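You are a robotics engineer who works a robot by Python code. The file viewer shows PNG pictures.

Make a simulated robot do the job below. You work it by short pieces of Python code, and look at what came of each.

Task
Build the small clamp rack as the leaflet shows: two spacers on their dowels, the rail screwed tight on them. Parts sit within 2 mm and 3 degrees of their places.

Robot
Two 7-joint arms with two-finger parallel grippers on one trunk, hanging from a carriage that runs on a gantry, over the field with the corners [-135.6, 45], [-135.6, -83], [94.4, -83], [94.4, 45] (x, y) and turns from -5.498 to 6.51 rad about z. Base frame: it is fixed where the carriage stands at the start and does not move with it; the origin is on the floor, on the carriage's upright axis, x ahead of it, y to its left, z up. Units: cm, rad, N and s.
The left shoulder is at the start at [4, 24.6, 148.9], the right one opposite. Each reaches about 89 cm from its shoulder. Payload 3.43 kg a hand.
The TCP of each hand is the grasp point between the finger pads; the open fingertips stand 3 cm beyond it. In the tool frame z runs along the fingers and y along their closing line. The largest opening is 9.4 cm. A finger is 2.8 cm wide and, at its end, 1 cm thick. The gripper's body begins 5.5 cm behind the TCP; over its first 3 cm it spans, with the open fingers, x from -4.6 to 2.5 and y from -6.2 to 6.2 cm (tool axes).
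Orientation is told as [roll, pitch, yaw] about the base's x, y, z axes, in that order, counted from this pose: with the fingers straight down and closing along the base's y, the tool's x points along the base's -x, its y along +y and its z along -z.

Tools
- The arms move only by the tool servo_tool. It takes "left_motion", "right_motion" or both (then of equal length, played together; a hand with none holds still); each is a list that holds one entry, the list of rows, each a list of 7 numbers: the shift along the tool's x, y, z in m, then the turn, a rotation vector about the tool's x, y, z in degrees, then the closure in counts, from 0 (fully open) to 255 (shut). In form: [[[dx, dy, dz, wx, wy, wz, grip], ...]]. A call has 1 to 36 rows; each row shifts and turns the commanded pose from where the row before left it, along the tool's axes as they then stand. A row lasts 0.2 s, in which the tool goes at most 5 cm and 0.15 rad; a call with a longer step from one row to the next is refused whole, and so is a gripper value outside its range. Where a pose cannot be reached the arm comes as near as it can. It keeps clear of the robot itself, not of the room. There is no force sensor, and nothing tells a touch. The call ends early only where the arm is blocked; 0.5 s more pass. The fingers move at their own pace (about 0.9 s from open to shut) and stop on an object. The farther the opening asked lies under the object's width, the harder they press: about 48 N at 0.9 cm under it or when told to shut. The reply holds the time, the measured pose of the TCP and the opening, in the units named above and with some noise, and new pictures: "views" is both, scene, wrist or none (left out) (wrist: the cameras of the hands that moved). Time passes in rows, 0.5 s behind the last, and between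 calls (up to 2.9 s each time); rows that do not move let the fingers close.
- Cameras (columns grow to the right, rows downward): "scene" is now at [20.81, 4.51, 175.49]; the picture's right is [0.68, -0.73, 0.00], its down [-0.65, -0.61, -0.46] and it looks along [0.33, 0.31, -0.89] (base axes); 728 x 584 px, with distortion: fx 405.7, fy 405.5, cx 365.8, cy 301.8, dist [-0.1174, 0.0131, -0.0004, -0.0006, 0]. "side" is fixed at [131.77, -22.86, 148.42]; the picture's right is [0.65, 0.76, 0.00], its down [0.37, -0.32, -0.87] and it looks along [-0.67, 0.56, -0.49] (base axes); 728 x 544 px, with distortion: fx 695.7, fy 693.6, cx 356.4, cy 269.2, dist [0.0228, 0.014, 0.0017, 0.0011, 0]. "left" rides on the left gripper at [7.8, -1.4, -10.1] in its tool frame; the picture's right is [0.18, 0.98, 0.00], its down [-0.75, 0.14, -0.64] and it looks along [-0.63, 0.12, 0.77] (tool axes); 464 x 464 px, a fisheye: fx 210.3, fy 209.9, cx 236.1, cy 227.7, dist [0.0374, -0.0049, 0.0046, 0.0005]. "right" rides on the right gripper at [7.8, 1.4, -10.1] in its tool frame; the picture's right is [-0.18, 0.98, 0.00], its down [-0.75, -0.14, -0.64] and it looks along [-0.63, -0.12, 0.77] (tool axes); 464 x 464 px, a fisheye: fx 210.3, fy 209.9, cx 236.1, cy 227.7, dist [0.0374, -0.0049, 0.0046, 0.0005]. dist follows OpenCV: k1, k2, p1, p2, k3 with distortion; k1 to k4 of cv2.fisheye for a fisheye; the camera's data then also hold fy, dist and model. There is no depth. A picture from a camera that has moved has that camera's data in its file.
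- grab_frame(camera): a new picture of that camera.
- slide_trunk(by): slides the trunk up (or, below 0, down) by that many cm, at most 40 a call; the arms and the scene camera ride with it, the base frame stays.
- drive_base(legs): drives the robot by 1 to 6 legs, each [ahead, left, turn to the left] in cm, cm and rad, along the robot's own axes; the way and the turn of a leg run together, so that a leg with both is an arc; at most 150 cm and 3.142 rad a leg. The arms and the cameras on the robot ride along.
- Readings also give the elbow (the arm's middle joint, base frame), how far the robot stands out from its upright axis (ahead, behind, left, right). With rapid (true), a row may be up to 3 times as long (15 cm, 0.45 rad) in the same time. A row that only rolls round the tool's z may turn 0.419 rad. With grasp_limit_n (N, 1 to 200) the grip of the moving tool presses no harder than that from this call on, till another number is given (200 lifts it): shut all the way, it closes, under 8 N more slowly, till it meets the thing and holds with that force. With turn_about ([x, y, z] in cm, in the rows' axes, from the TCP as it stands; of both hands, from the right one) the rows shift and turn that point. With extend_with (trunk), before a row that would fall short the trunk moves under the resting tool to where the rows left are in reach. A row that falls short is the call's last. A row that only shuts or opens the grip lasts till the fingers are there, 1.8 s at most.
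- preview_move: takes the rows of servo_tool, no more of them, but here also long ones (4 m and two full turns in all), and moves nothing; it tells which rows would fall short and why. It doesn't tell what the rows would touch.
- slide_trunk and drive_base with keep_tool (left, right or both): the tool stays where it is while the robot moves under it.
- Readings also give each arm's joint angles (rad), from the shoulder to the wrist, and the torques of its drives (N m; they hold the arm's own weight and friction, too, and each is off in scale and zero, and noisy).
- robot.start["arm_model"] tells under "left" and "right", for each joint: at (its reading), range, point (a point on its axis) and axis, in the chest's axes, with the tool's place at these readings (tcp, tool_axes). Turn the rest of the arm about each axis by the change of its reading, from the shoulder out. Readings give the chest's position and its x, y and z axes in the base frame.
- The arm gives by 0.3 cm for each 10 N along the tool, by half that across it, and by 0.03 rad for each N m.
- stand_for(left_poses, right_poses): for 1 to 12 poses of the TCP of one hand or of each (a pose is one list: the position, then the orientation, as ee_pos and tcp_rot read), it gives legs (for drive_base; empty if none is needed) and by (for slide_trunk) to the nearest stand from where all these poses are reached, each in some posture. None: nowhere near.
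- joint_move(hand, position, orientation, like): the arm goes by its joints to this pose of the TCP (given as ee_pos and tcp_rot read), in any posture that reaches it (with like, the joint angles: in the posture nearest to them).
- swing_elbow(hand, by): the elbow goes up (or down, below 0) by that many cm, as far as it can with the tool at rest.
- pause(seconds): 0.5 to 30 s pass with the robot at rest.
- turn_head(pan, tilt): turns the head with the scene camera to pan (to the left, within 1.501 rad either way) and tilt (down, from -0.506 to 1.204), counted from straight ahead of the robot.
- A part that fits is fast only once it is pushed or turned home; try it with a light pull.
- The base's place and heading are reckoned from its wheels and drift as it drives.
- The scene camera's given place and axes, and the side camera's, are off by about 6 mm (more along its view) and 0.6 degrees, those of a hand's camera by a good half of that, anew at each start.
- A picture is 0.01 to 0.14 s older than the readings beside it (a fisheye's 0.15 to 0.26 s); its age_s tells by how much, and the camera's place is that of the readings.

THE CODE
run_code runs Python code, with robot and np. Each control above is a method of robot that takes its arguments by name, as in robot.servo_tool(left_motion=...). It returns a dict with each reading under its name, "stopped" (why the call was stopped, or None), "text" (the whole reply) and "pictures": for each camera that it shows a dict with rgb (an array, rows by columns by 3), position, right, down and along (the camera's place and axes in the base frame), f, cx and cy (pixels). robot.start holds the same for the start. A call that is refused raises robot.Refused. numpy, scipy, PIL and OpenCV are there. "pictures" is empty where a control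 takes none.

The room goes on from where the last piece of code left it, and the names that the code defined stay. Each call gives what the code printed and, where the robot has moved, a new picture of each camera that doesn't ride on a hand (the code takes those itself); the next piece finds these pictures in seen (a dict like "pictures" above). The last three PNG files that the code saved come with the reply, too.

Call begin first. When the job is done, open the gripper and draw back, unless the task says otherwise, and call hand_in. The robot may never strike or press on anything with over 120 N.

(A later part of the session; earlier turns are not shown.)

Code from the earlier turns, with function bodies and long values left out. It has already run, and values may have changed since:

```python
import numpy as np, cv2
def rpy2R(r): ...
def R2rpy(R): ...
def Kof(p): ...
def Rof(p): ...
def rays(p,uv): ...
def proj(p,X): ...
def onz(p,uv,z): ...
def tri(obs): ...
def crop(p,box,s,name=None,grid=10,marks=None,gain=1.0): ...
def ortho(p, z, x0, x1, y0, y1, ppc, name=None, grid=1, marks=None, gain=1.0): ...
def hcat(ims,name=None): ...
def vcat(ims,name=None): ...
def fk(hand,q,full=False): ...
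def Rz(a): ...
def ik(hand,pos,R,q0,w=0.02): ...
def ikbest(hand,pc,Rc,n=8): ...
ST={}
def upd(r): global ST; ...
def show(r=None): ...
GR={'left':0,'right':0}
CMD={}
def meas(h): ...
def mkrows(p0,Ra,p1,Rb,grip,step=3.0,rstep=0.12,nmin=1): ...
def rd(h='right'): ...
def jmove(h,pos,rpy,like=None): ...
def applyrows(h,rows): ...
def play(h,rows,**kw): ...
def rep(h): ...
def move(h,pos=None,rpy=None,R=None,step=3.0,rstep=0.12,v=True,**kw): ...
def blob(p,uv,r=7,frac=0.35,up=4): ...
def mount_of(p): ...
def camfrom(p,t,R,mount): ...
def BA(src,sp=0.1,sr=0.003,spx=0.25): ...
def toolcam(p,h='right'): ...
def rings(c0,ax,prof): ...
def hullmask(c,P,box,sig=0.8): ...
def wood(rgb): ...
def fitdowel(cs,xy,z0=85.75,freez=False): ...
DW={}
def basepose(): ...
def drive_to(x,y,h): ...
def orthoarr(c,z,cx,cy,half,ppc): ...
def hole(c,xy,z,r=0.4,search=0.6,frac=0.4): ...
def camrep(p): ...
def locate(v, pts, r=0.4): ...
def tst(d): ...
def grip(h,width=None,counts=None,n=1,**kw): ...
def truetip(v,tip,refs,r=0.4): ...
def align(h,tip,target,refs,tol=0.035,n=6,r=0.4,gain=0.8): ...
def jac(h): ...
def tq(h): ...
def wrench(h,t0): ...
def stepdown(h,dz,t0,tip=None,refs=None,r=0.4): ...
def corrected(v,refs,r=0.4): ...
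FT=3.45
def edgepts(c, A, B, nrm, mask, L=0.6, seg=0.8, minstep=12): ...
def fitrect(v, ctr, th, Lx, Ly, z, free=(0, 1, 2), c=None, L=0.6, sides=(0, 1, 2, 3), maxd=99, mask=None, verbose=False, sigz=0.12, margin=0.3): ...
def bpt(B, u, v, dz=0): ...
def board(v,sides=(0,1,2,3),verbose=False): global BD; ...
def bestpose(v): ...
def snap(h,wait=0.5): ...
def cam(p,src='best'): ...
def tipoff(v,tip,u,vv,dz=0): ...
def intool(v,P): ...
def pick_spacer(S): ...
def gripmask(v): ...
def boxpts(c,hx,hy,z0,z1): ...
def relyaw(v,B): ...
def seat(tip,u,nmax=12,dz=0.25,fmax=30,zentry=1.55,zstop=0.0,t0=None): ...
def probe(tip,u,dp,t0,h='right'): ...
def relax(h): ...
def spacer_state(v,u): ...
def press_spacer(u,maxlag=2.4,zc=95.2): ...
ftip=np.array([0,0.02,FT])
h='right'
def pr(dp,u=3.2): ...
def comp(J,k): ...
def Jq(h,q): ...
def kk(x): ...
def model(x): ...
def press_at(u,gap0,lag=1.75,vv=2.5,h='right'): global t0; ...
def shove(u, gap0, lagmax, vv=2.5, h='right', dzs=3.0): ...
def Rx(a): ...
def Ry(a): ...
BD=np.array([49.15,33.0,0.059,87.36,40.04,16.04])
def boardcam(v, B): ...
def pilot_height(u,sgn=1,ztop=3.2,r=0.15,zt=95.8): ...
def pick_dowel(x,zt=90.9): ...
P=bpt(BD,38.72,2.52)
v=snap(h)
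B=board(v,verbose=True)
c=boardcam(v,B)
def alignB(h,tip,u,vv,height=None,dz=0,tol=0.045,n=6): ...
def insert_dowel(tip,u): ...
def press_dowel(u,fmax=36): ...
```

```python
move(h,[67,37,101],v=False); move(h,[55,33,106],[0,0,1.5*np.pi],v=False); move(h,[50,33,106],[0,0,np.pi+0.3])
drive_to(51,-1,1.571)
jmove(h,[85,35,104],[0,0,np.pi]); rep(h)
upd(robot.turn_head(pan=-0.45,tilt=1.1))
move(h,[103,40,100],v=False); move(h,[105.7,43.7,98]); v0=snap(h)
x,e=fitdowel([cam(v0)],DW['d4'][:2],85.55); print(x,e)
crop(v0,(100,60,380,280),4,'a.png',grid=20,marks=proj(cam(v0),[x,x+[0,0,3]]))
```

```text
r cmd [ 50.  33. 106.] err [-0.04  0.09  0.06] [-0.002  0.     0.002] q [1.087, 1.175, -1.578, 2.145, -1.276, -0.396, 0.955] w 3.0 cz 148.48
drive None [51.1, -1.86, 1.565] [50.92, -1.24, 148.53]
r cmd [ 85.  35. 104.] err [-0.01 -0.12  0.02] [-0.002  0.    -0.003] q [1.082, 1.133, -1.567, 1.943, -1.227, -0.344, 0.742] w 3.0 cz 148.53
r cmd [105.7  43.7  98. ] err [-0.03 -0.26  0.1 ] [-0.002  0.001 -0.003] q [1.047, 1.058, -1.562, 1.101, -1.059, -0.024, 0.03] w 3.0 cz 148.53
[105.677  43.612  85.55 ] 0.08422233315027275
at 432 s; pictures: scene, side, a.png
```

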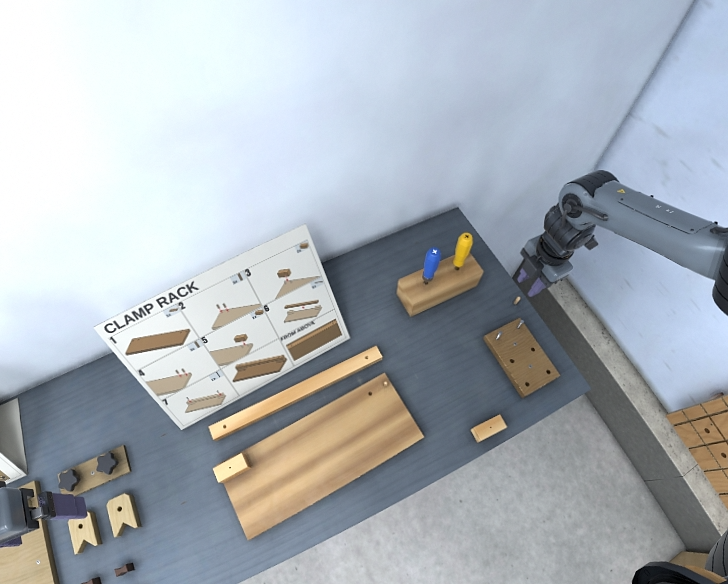

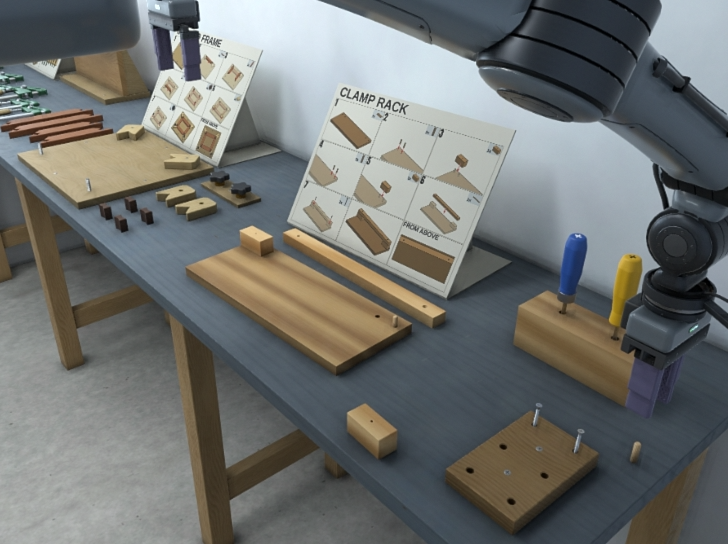

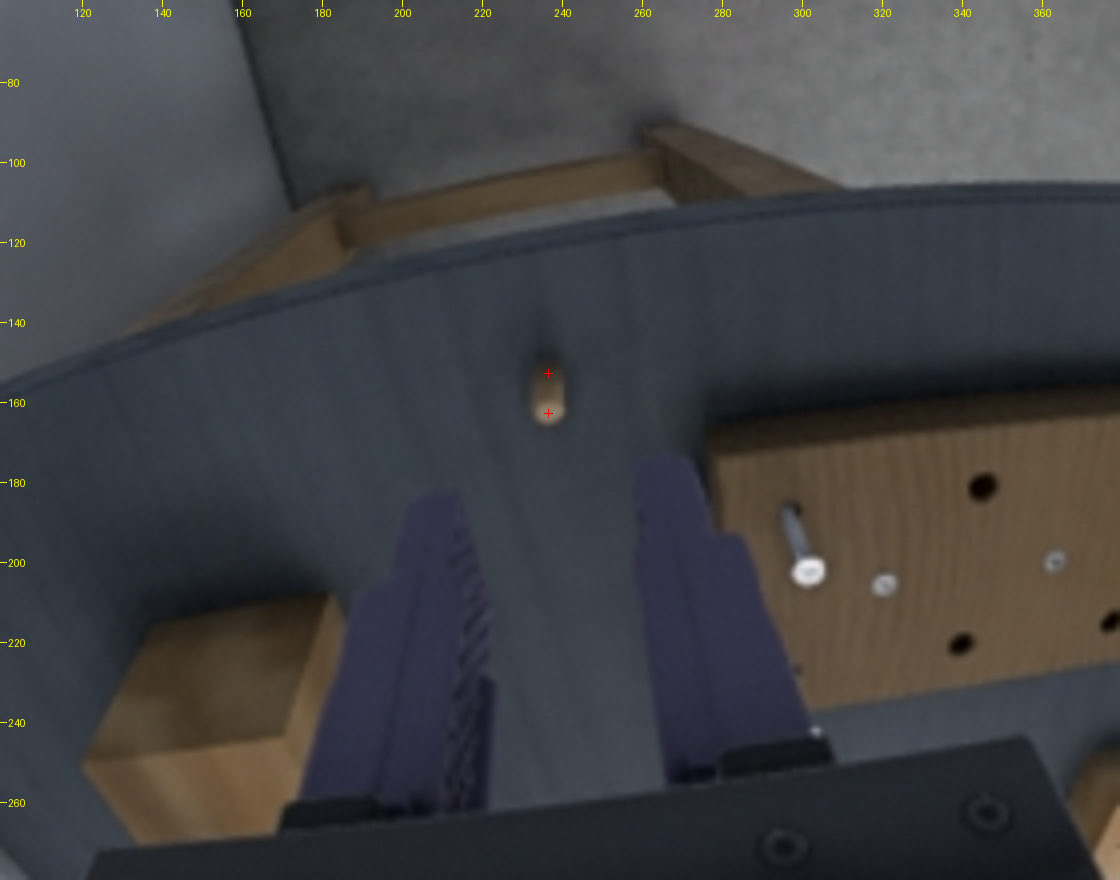

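```python
def pick_dowel(x,zt=90.8,z0=85.55):
    h='right'; R=CMD[h][1]
    move(h,[x[0],x[1],zt+3.5],step=1.5,v=False); v2=snap(h); x,e=fitdowel([cam(v2)],x[:2],z0)
    move(h,[x[0],x[1],zt],step=1.5); v2=snap(h)
    for i in range(4):
        x,e=fitdowel([cam(v2)],x[:2],z0); it=intool(v2,x); print('dowel',x,'in tool',it)
        if abs(it[1]-0.03)<0.06 or i==3: break
        move(h,CMD[h][0]+R@np.array([it[0],it[1]-0.03,0])*0.7,v=False); v2=snap(h)
    grip(h,1.5); grip(h,counts=255,grasp_limit_n=200); v3=snap(h)
    move(h,CMD[h][0]+[0,0,6],step=1.5); v4=snap(h)
    tip=np.array([it[0],0.01,it[2]]); tc=toolcam(v4)
    hcat([crop(v,(210,160,270,230),10,marks=proj(tc,[tip,tip-[0,0,3]]),gain=1.5) for v in (v2,v3,v4)],'a.png')
    return tip
tip=pick_dowel(x); print(tip)
move(h,[104,40,102],v=False); move(h,[85,36,102],v=False)
P=bpt(BD,34.92,2.52); move(h,[P[0],P[1],100],[0,0,1.5*np.pi],v=False); move(h,[P[0],P[1],95.2],[0,0,2*np.pi+BD[2]]); v=snap(h)
B=board(v,verbose=True); c=boardcam(v,B); print(B,hole(c,(34.9,-2.5),0))
crop(v,(100,60,380,280),4,'b.png',grid=20)
```

```text
r cmd [105.599  43.612  90.8  ] err [-0.139 -0.042  0.   ] [-0.002  0.    -0.003] q [0.937, 0.894, -1.59, 0.84, -0.927, 0.042, -0.042] w 3.0 cz 148.53
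dowel [105.661  43.662  85.55 ] in tool [ 0.23  -0.101  5.246]
dowel [105.674  43.67   85.55 ] in tool [0.005 0.037 5.298]
right grip 214 -> 1.49
right grip 255 -> 0.59
r cmd [105.76   43.704  96.8  ] err [ 0.01  -0.064 -0.09 ] [-0.001  0.    -0.005] q [1.014, 1.033, -1.543, 1.059, -1.04, -0.026, 0.01] w 0.59 cz 148.52
[0.005 0.01  5.298]
r cmd [63.806 39.425 95.2  ] err [-0.076  0.115  0.02 ] [-0.002 -0.002  0.004] q [1.278, 0.396, -2.047, 1.569, -0.983, -0.265, -2.049] w 0.59 cz 148.51
   n [7, 19, 0, 23] mad 0.002
[49.308 33.081  0.057 87.32  40.04  16.04 ] [34.904 -2.502  0.83 ]
at 450 s; pictures: scene, side, a.png, b.png
```

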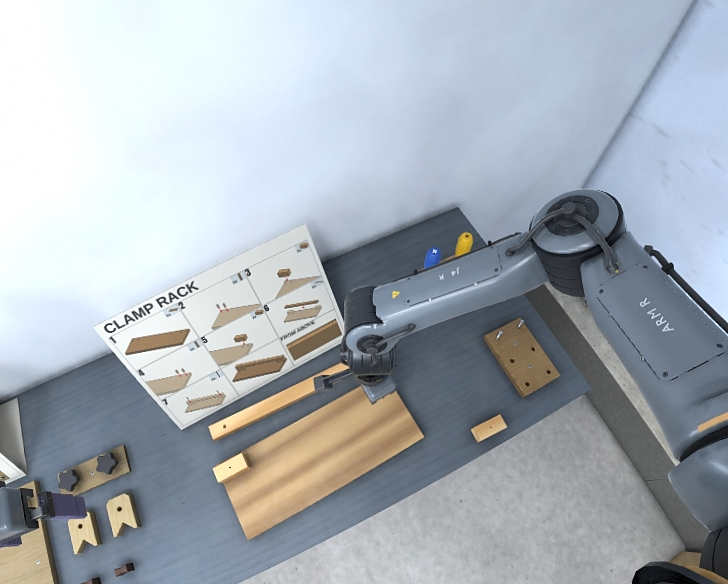

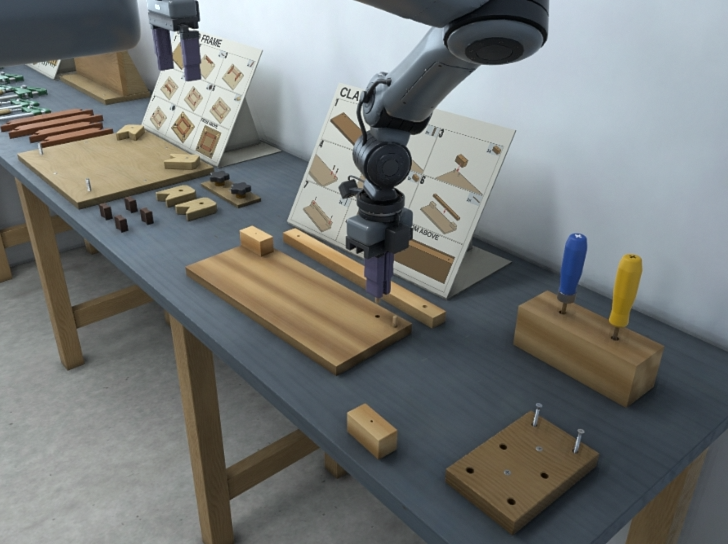

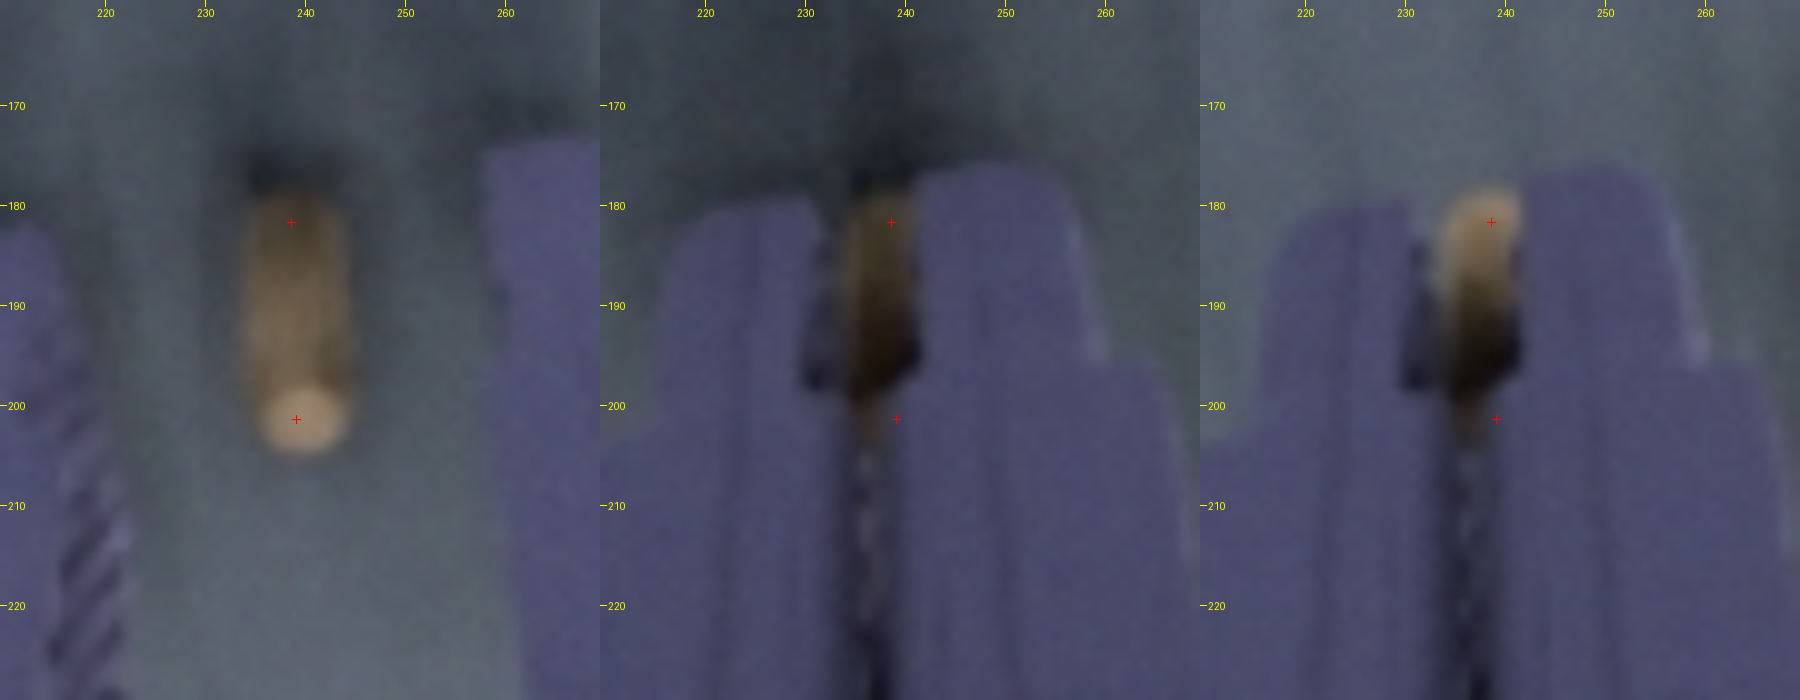

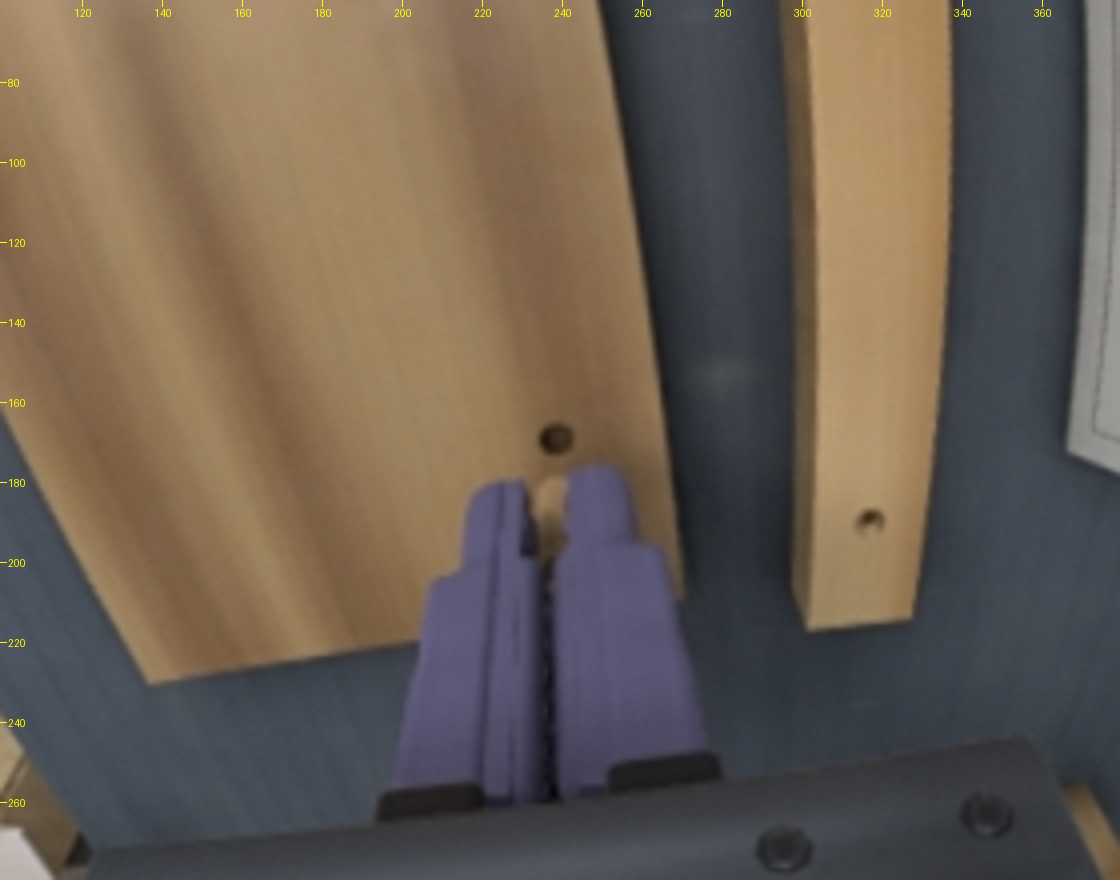

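```python
d=insert_dowel(np.array([-0.04,0.01,5.3]),34.9)
if d[2]<-0.5: press_dowel(34.9)
```

```text
off [ 0.001 -0.025  2.593] th 0.0581
  off [ 0.011 -0.02   2.591] th 0.0585
  off [ 0.153 -0.091  0.557] th 0.0591
  off [-0.059  0.008  0.471] th 0.0585
  off [-0.049  0.011  0.47 ] th 0.0587
  off [-0.053  0.01   0.47 ] th 0.0586
  off [-0.052  0.01   0.47 ] th 0.0587
     off [-0.094 -0.056  0.149] F [ 0.6 -0.5  0.9]
     off [-0.01  -0.078 -0.106] F [ 0.4 -0.3  0.7]
     off [ 0.077  0.012 -0.296] F [-0.9 -1.1 -1.5]
     off [ 0.065  0.014 -0.435] F [-0.6  0.6 -5.8]
     off [ 0.065  0.014 -0.564] F [-1.3  1.  -8.8]
     off [ 0.22   0.016 -0.726] F [-1.9  1.8 -7.2]
     off [ 0.15   0.018 -0.873] F [ -2.    0.2 -13. ]
     off [ 0.207  0.017 -1.215] F [ 0.5 -1.3 -8.4]
right grip 174 -> 3.02
right grip 255 -> 0.0
  off [-0.063 -0.029  3.228] th 0.0582
     fingertip over board [-0.076 -0.099  2.05 ] F [ 0.6 -0.7  0.9] lag 0.01
     fingertip over board [-0.088 -0.004  1.881] F [ 1.6 -1.2 -3.2] lag 0.19
     fingertip over board [-0.125  0.001  1.857] F [ -0.7   0.6 -12.8] lag 0.50
     fingertip over board [-0.223  0.004  1.871] F [  0.3   4.5 -19.6] lag 0.90
     fingertip over board [-0.384  0.168  1.777] F [  1.1  11.1 -40.4] lag 1.12
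right grip 174 -> 2.99
at 476 s; pictures: scene, side, a.png, b.png
```

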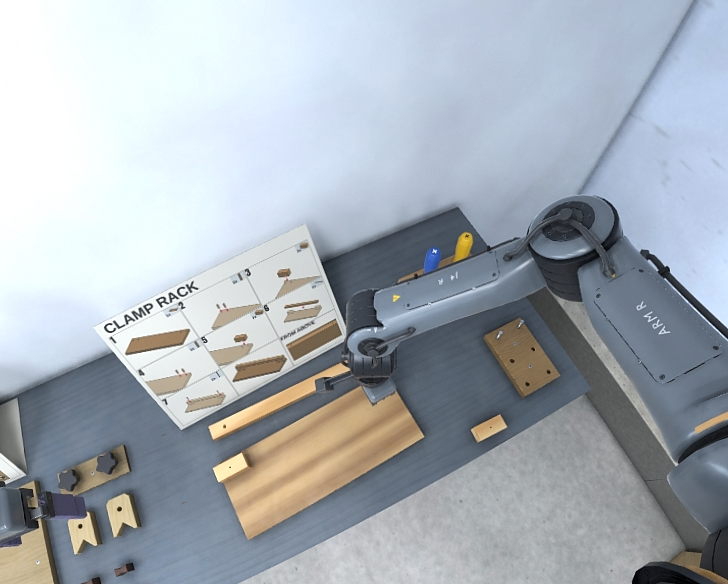

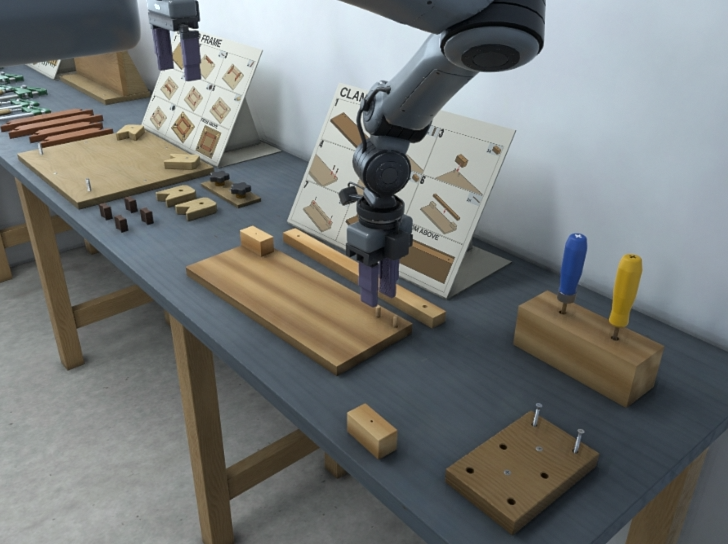

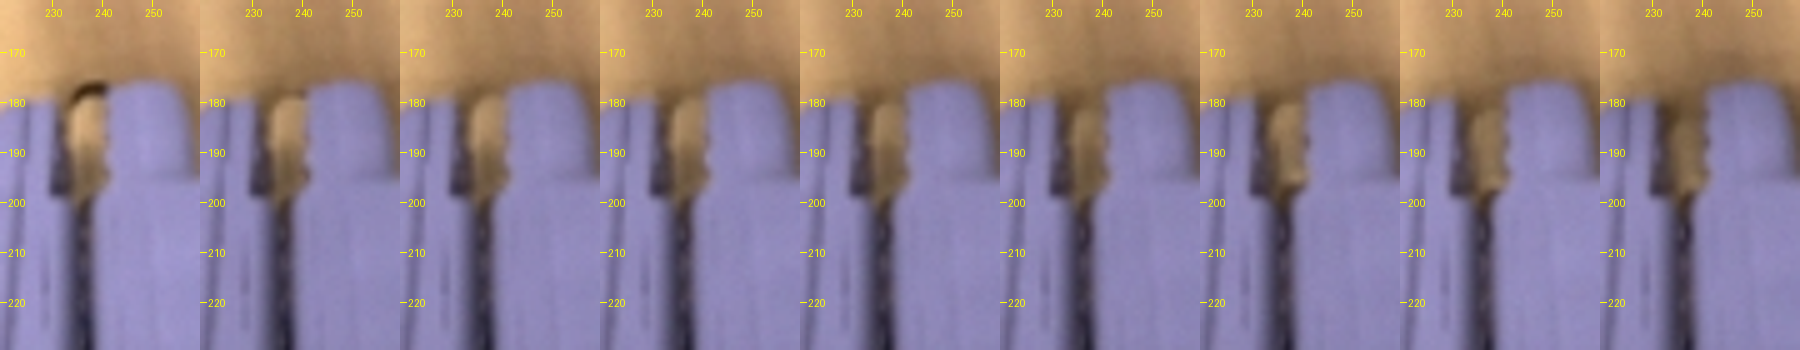

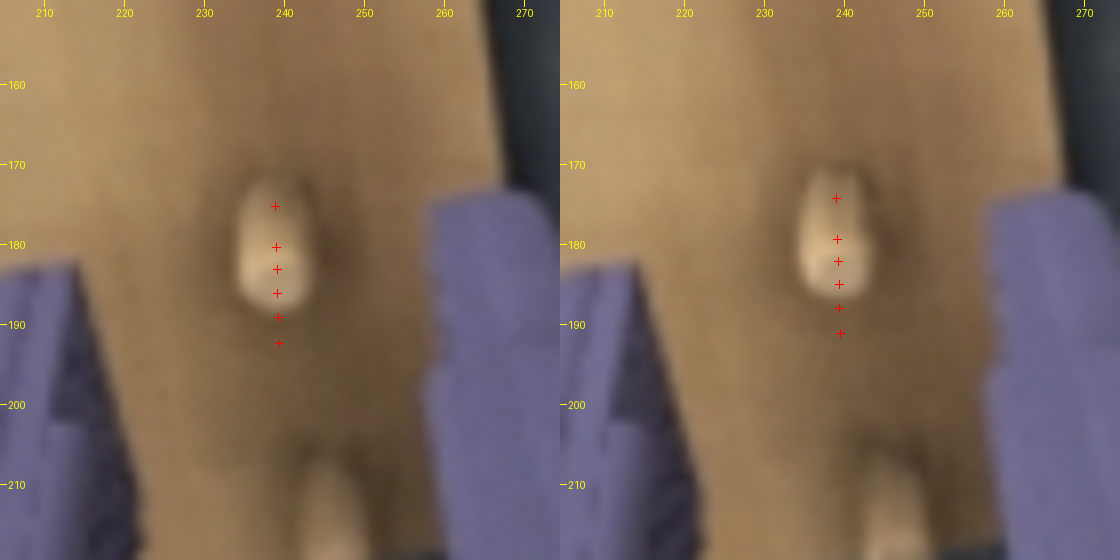

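```python
move(h,[65,37,99],v=False); grip(h,5.5)
move(h,[76,28,99],[0,0,1.5*np.pi],v=False); move(h,[82.6,21.5,99],[0,0,np.pi-0.043],v=False); move(h,[82.6,21.5,95],step=1.5); v1=snap(h)
S1=fitrect(v1,(82.6,21.5),-0.043,6.38,3.01,88.73,free=(0,1,2),verbose=True,L=0.6); print(S1,hole(cam(v1),S1,88.73,r=0.15))
PS=pick_spacer(S1)
```

```text
right grip 106 -> 5.49
r cmd [82.6 21.5 95. ] err [-0.02 -0.04 -0.01] [ 0.003 -0.003  0.004] q [0.902, 1.175, -1.866, 2.077, -0.806, -0.63, 0.717] w 5.49 cz 148.68
   n [3, 7, 3, 7] mad 0.003
[82.459 21.501 -0.046 88.73   6.38   3.01 ] [82.459 21.501  0.361]
r cmd [82.459 21.501 90.3  ] err [ 0.031 -0.151  0.18 ] [-0.    -0.003 -0.001] q [0.822, 1.094, -1.881, 1.939, -0.681, -0.62, 0.641] w 5.49 cz 148.68
   n [3, 2, 3, 7] mad 0.004
[82.485 21.532 -0.04  88.714  6.38   3.01 ] in tool [-0.025 -0.193  1.718] [-0.026 -0.195  1.718]
   n [3, 3, 3, 7] mad 0.005
[82.537 21.519 -0.039 88.681  6.38   3.01 ] in tool [-0.026  0.028  1.725] [-0.034  0.022  1.725]
right grip 155 -> 3.69
right grip 255 -> 2.87
r cmd [82.444 21.715 96.3  ] err [-0.004 -0.215  0.13 ] [-0.    -0.003 -0.001] q [0.922, 1.189, -1.852, 2.115, -0.853, -0.63, 0.761] w 2.87 cz 148.73
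pilot in tool [-0.051  0.017  1.725]
pilot in tool [-0.048  0.017  1.725]
at 492 s; pictures: scene, side, a.png
```

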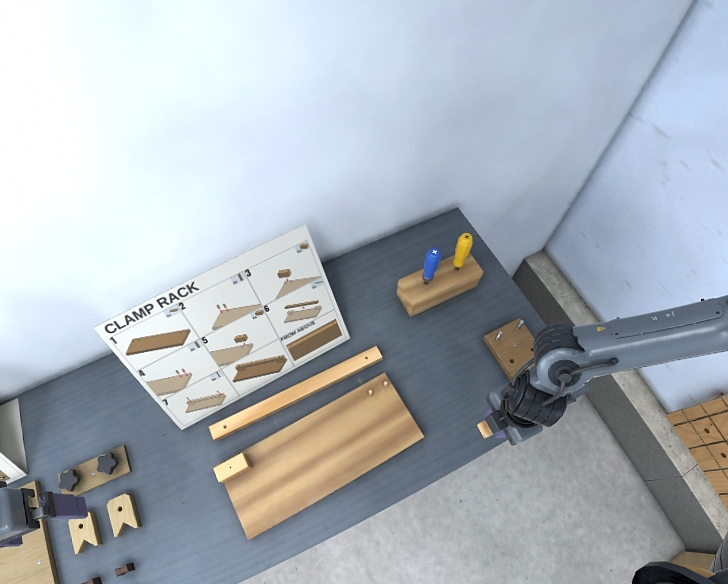

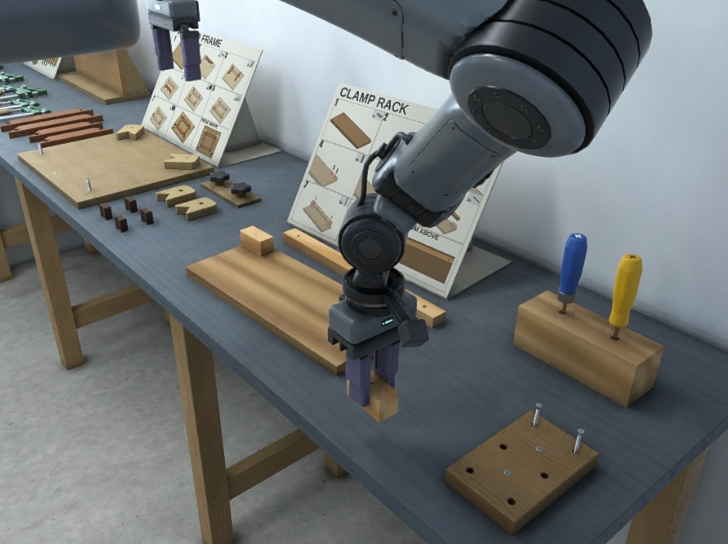

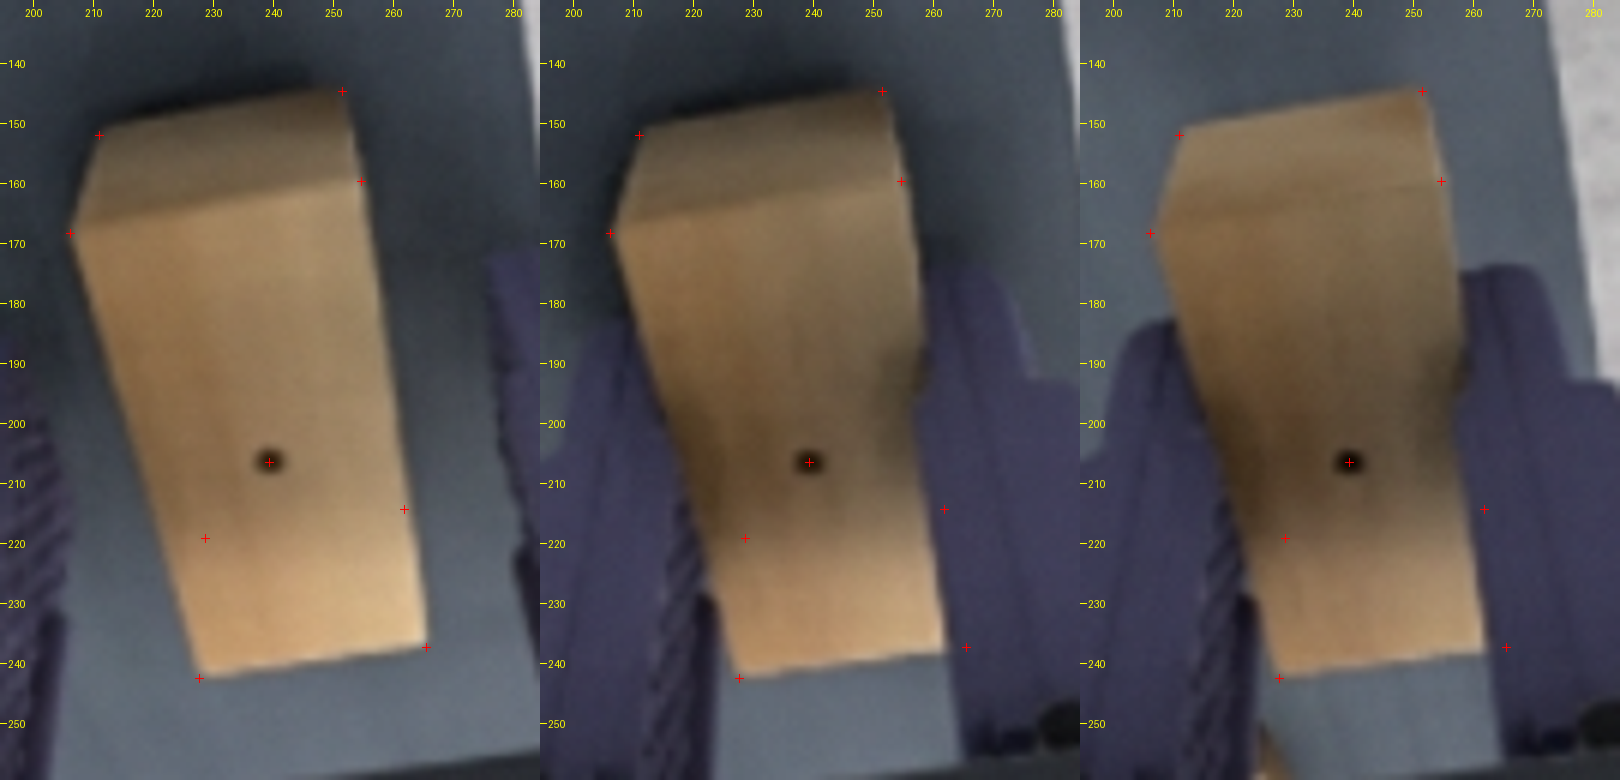

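```python
HELD=[boxpts(PS,3.5,1.8,1.5,5.0)]
tip=np.array([-0.02,0.0,4.925])
P=bpt(BD,36.82,2.52)
move(h,[76,28,99],[0,0,1.5*np.pi],v=False); move(h,[P[0],P[1],99],[0,0,2*np.pi+BD[2]],v=False); move(h,[P[0],P[1],96],step=1.5)
v=snap(h); print(board(v,verbose=True), relyaw(v,BD))
v,d=alignB(h,tip,36.8,2.5,height=2.2,tol=0.045); t0=tq(h)
def probe(tip,u,dp,t0,h='right'):
    move(h,CMD[h][0]+np.array(dp),v=False); v=snap(h); w=wrench(h,t0); d,B=tipoff(v,tip,u,2.5)
    b=blob(v,proj(toolcam(v),tip-[0,0,3.2])[0],r=7); lag=v['best'][0][2]-CMD[h][0][2]
    print('cmd',CMD[h][0],'off',d,'yaw %.4f'%relyaw(v,B),'F',np.round(w[:3],1),'lag %.2f'%lag,'pilot',b[0] if b else None)
    return v,d,w,lag,b[0]
for i in range(12):
    v,d,w,lag,b=probe(tip,36.8,np.r_[-0.4*d[:2] if d[2]>1.8 else [0,0],-0.25],t0)
    if (d[2]>1.6 and lag>0.45) or lag>1.25 or b[1]>208.5 or d[2]<0.9: break
s=snap('side',0)
hcat([crop(v,(150,100,330,280),4,gain=1.2),crop(s,(355,280,415,340),12,gain=1.3)],'a.png')
```

```text
r cmd [65.757 39.589 96.   ] err [ 0.013  0.011 -0.1  ] [ 0.004  0.002 -0.001] q [1.307, 0.452, -2.068, 1.616, -0.963, -0.264, -2.065] w 2.87 cz 148.49
   n [6, 17, 0, 21] mad 0.003
[49.386 33.16   0.058 87.348 40.04  16.04 ] 2.75863229020068e-05
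  off [ 0.014 -0.078  3.689] th 0.0581
  off [-0.075 -0.01   2.242] th 0.0578
  off [-0.071  0.002  2.256] th 0.0580
  off [ 0.035 -0.048  2.238] th 0.0584
  off [ 0.03  -0.041  2.337] th 0.0579
  off [ 0.034 -0.036  2.154] th 0.0584
cmd [65.777 39.691 94.125] off [-0.075 -0.001  1.938] yaw -0.0000 F [0.2 0.  0.4] lag 0.11 pilot [238.579 206.332]
cmd [65.807 39.691 93.875] off [-0.08   0.005  1.636] yaw 0.0003 F [ 0.4 -0.2  0.5] lag -0.01 pilot [238.556 206.337]
cmd [65.807 39.691 93.625] off [0.027 0.015 1.485] yaw 0.0035 F [-0.8  1.4 -4.1] lag 0.09 pilot [238.615 206.29 ]
cmd [65.807 39.691 93.375] off [0.015 0.018 1.41 ] yaw 0.0040 F [-1.5  2.7 -7.8] lag 0.26 pilot [238.667 206.327]
cmd [65.807 39.691 93.125] off [0.009 0.018 1.334] yaw 0.0042 F [ -0.6   2.9 -11.5] lag 0.46 pilot [238.653 206.273]
cmd [65.807 39.691 92.875] off [0.008 0.019 1.252] yaw 0.0043 F [ -1.7   4.3 -16. ] lag 0.63 pilot [238.656 206.307]
cmd [65.807 39.691 92.625] off [0.009 0.014 1.183] yaw 0.0039 F [ -1.9   5.5 -20.1] lag 0.78 pilot [238.678 206.33 ]
cmd [65.807 39.691 92.375] off [-0.004  0.022  1.074] yaw 0.0046 F [ -1.1   6.3 -24.8] lag 0.96 pilot [238.673 206.304]
cmd [65.807 39.691 92.125] off [0.003 0.019 0.989] yaw 0.0042 F [ -2.3   8.3 -28.5] lag 1.16 pilot [238.533 206.35 ]
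cmd [65.807 39.691 91.875] off [0.004 0.019 0.895] yaw 0.0042 F [ -3.8   9.2 -34. ] lag 1.23 pilot [238.534 206.337]
at 515 s; pictures: scene, side, a.png
```

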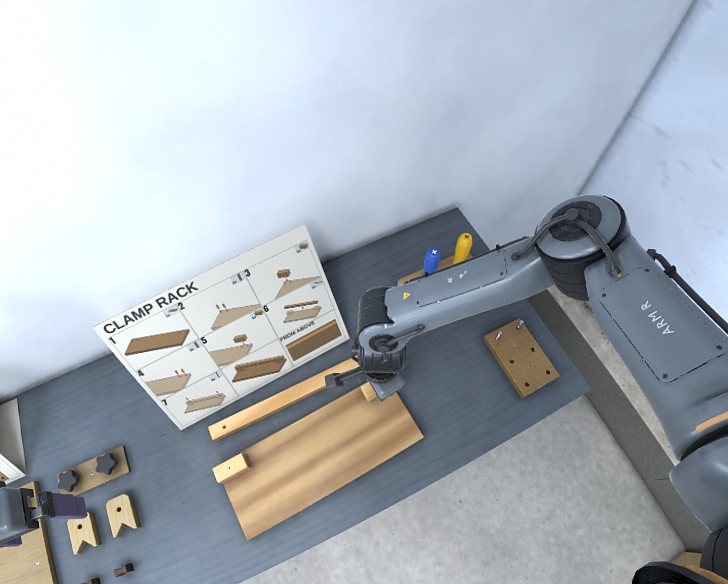

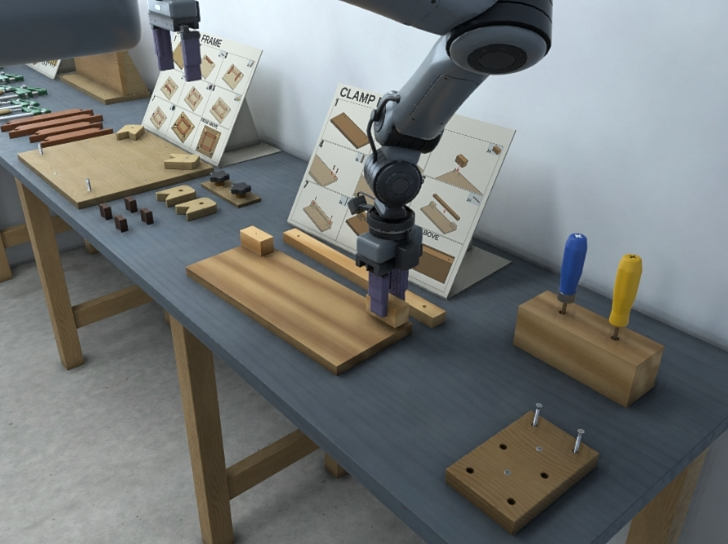

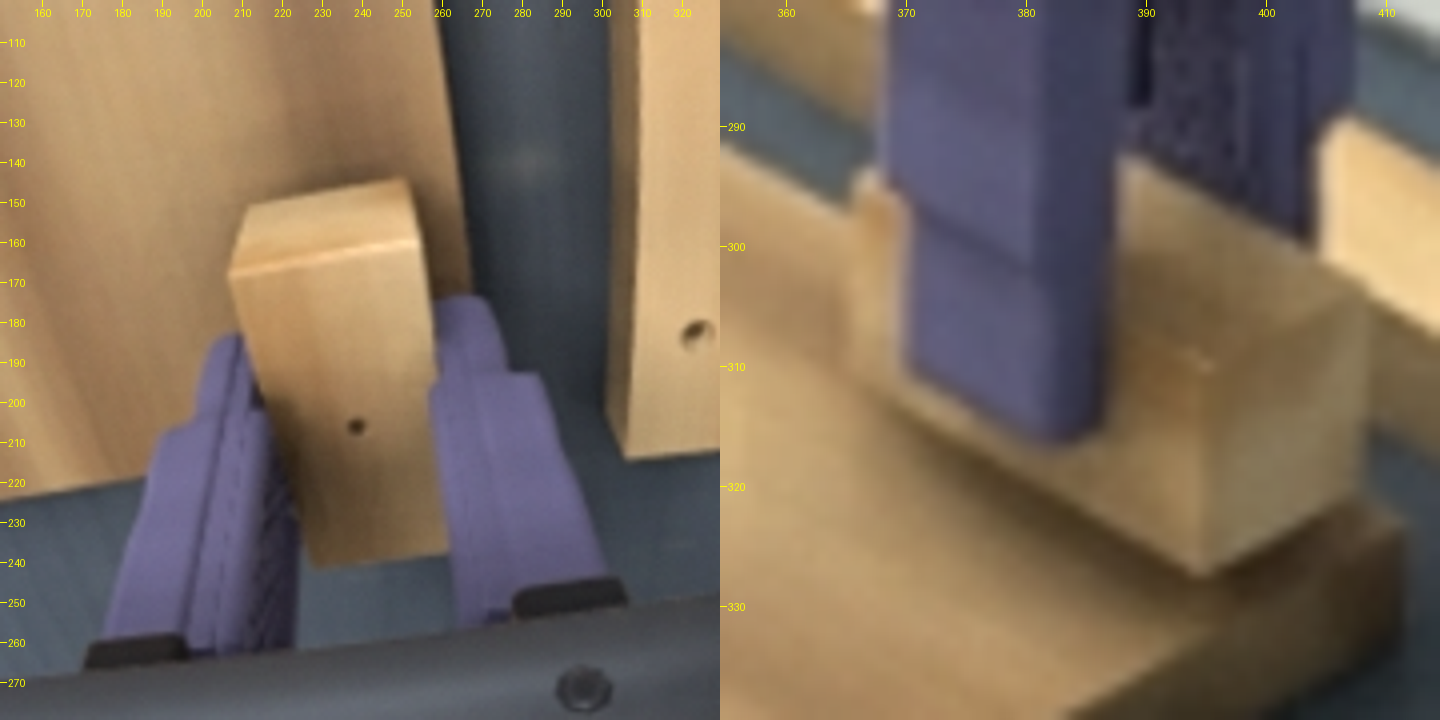

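```python
def shoulder(h):
    C=np.array(ST['chest axes']).T; return np.array(ST['chest position'])+C@np.array([4,24.6 if h=='left' else -24.6,0])
def shove(u,gap0,L,vv=2.5,h='right',dzs=3.2):
    # press to 1.7 cm of lag, then one row to L cm under the seated height (about L/0.042 N when seated)
    P=bpt(BD,u+0.02,vv+0.02); zc=87.36+dzs+FT+gap0
    rad=(P-shoulder(h))*[1,1,0]; rad/=np.linalg.norm(rad); dn=np.array([0,0,-1.0])-0.25*rad
    move(h,[P[0],P[1],zc+0.5],v=False,step=1.5); v=snap(h); d,B=tipoff(v,ftip,u,vv,dzs); t0=tq(h)
    move(h,CMD[h][0]-np.r_[d[:2],0]-[0,0,0.55],v=False,step=0.7); move(h,CMD[h][0]+0.7*dn,v=False,step=0.7)
    for i in range(7):
        v=snap(h); e=v['best'][0]-CMD[h][0]
        if e[2]>1.55: break
        move(h,CMD[h][0]+dn*min(1.7-e[2],0.7),v=False,step=0.5)
    d0,B=tipoff(v,ftip,u,vv,dzs); print('before: gap',d0,'F',np.round(wrench(h,t0)[:3],1),'err',np.round(e,2))
    Rk=CMD[h][1].copy(); ex=min(L+max(d0[2],0),3.5)-e[2]
    rows=mkrows(CMD[h][0],Rk,CMD[h][0]+dn*ex,Rk,GR[h],step=5)
    r=upd(robot.servo_tool(right_motion=[rows],views='none')); applyrows(h,rows)
    print('extra %.2f'%ex,'stopped:',r['stopped'],'pos',r['right_ee_pos'])
    if r['stopped']: CMD[h]=meas(h)
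    v=snap(h); d,B=tipoff(v,ftip,u,vv,dzs); print('after: gap',d,'z',v['best'][0][2])
    move(h,[v['best'][0][0],v['best'][0][1],v['best'][0][2]+2.0],R=Rk,v=False,step=0.8)
    jmove(h,CMD[h][0],R2rpy(Rk))
    return d[2]
relax(h); grip(h,5.0); HELD=[]
move(h,[CMD[h][0][0],CMD[h][0][1],96.3],step=1.5,v=False); grip(h,counts=255)
g=shove(36.8,0.9,2.4)
g=shove(36.8,max(g,0),3.05)
```

```text
right grip 119 -> 4.94
right grip 255 -> 0.02
before: gap [-0.039 -0.035  0.794] F [ -1.3   3.5 -38.6] err [-0.16  0.21  1.61]
extra 1.59 stopped: stopped in row 1 (right hand): the arm was blocked; the commanded pose is now the measured one pos [65.64, 39.36, 94.2]
after: gap [-0.148 -0.393  0.267] z 94.18922633376317
before: gap [-0.002  0.029  0.223] F [ -2.2   3.  -40.1] err [-0.02  0.41  1.7 ]
extra 1.58 stopped: stopped in row 1 (right hand): the arm was blocked; the commanded pose is now the measured one pos [65.64, 39.38, 94.13]
after: gap [-0.231 -0.174  0.149] z 94.16787929647018
at 534 s; pictures: scene, side
```

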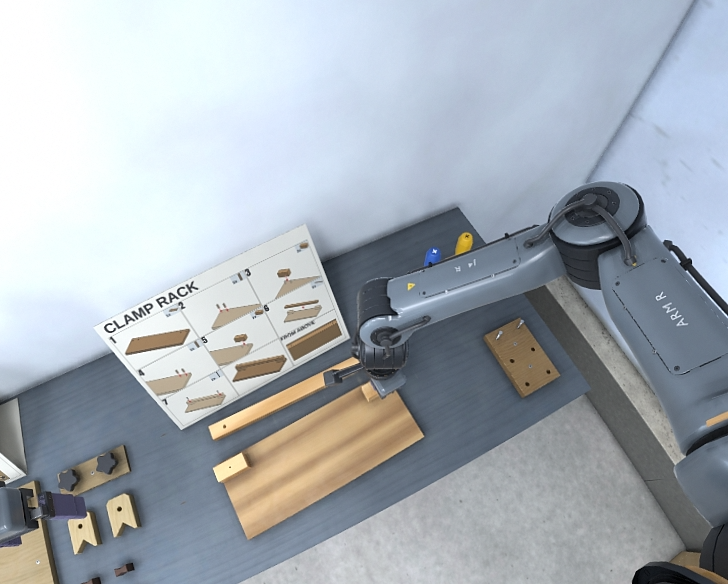

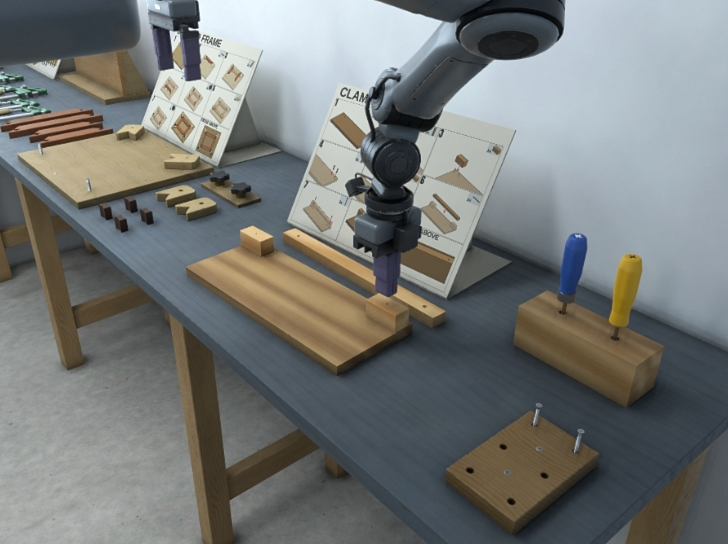

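```python
grip(h,8.0)
X=pilot_height(36.8,sgn=-1,ztop=3.25)
s=snap('side',0); crop(s,(355,280,415,340),12,'a.png',gain=1.3)
```

```text
right grip 38 -> 8.02
   n [15, 14, 0, 14] mad 0.002
    [49.346 33.173  0.058 87.347 40.04  16.04 ] [36.801 -2.483  0.338]
   n [5, 25, 0, 20] mad 0.003
    [49.334 33.068  0.058 87.303 40.04  16.04 ] [36.771 -2.5    0.358]
pilot in board frame [36.809 -2.494  3.2  ] [0.12, 0.09]
at 539 s; pictures: scene, side, a.png
```

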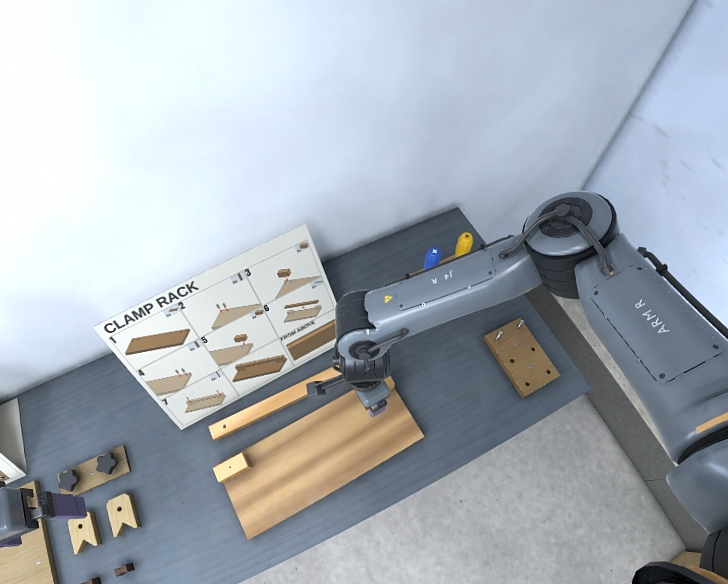

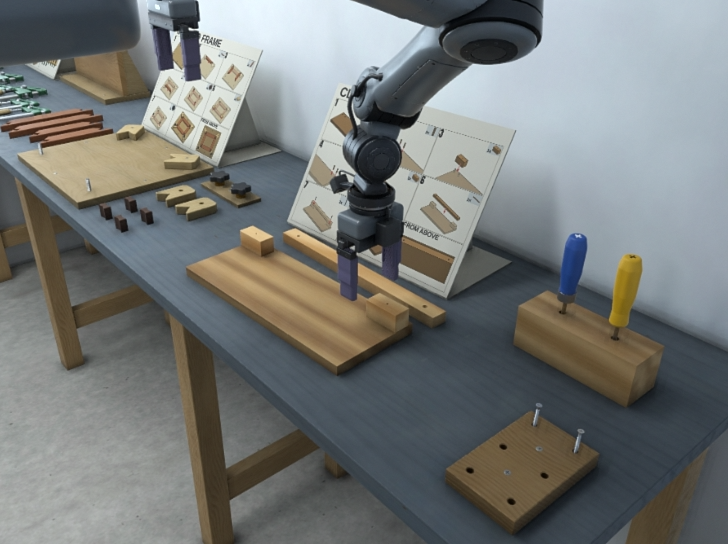

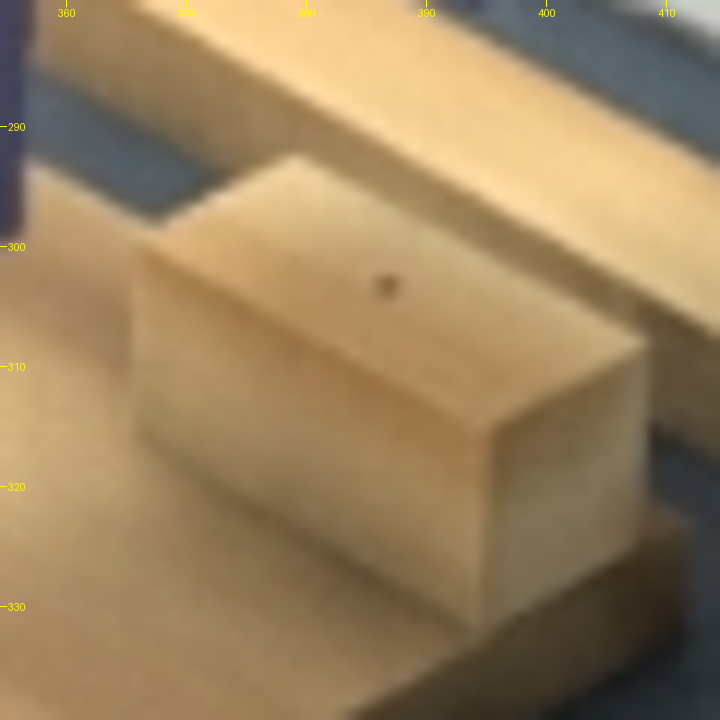

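```python
move(h,[70,36,102],v=False); move(h,[76,34,104],[0,0,1.5*np.pi],v=False); move(h,[80,34,104],[0,0,np.pi],v=False)
drive_to(38,-8.5,1.92)
jmove(h,[57,36,102],[0,0,np.pi]); rep(h)
upd(robot.turn_head(pan=-0.6,tilt=1.1))
grip(h,5.0)
RV=[]
for p_ in([57,46.9,99],[62,47,96],[57,46.9,95]):
    move(h,p_,[0,0,np.pi+0.012]); v=snap(h); RV.append(v)
    Rl=fitrect(v,(49.9,46.95),0.013,40.02,3.02,87.55,free=(0,1,2,3),verbose=True,sigz=1.0,maxd=20); print(Rl)
    print(hole(cam(v),bpt(Rl,36.8,1.5),Rl[3],r=0.3))
hcat([crop(v,(120,0,340,270),3,grid=20) for v in RV[1:]],'a.png')
```

```text
drive None [37.8, -7.84, 1.914] [37.97, -7.89, 148.74]
r cmd [ 57.  36. 102.] err [ 0.07  0.09 -0.15] [-0.001  0.    -0.002] q [1.073, 1.122, -1.651, 1.955, -1.143, -0.386, 1.105] w 8.02 cz 148.83
right grip 119 -> 4.99
r cmd [57.  46.9 99. ] err [0.02 0.07 0.07] [-0.003 -0.    -0.004] q [1.096, 0.948, -1.616, 1.497, -1.114, -0.236, 0.84] w 4.99 cz 148.83
   n [3, 32, 0, 32] mad 0.003
[49.878 46.832  0.015 87.744 40.02   3.02 ]
[66.603 47.037  0.643]
r cmd [62. 47. 96.] err [0.11 0.15 0.19] [-0.003 -0.    -0.004] q [1.035, 1.005, -1.632, 1.426, -1.016, -0.201, 0.71] w 4.99 cz 148.83
   n [3, 22, 0, 22] mad 0.003
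[49.896 46.819  0.016 87.745 40.02   3.02 ]
[66.657 47.044  0.746]
r cmd [57.  46.9 95. ] err [-0.02 -0.    0.01] [-0.003 -0.002 -0.004] q [1.056, 0.897, -1.665, 1.407, -1.025, -0.227, 0.799] w 4.99 cz 148.7
   n [3, 27, 0, 27] mad 0.003
[49.815 46.782  0.016 87.679 40.02   3.02 ]
[66.544 47.011  0.689]
at 557 s; pictures: scene, side, a.png
```

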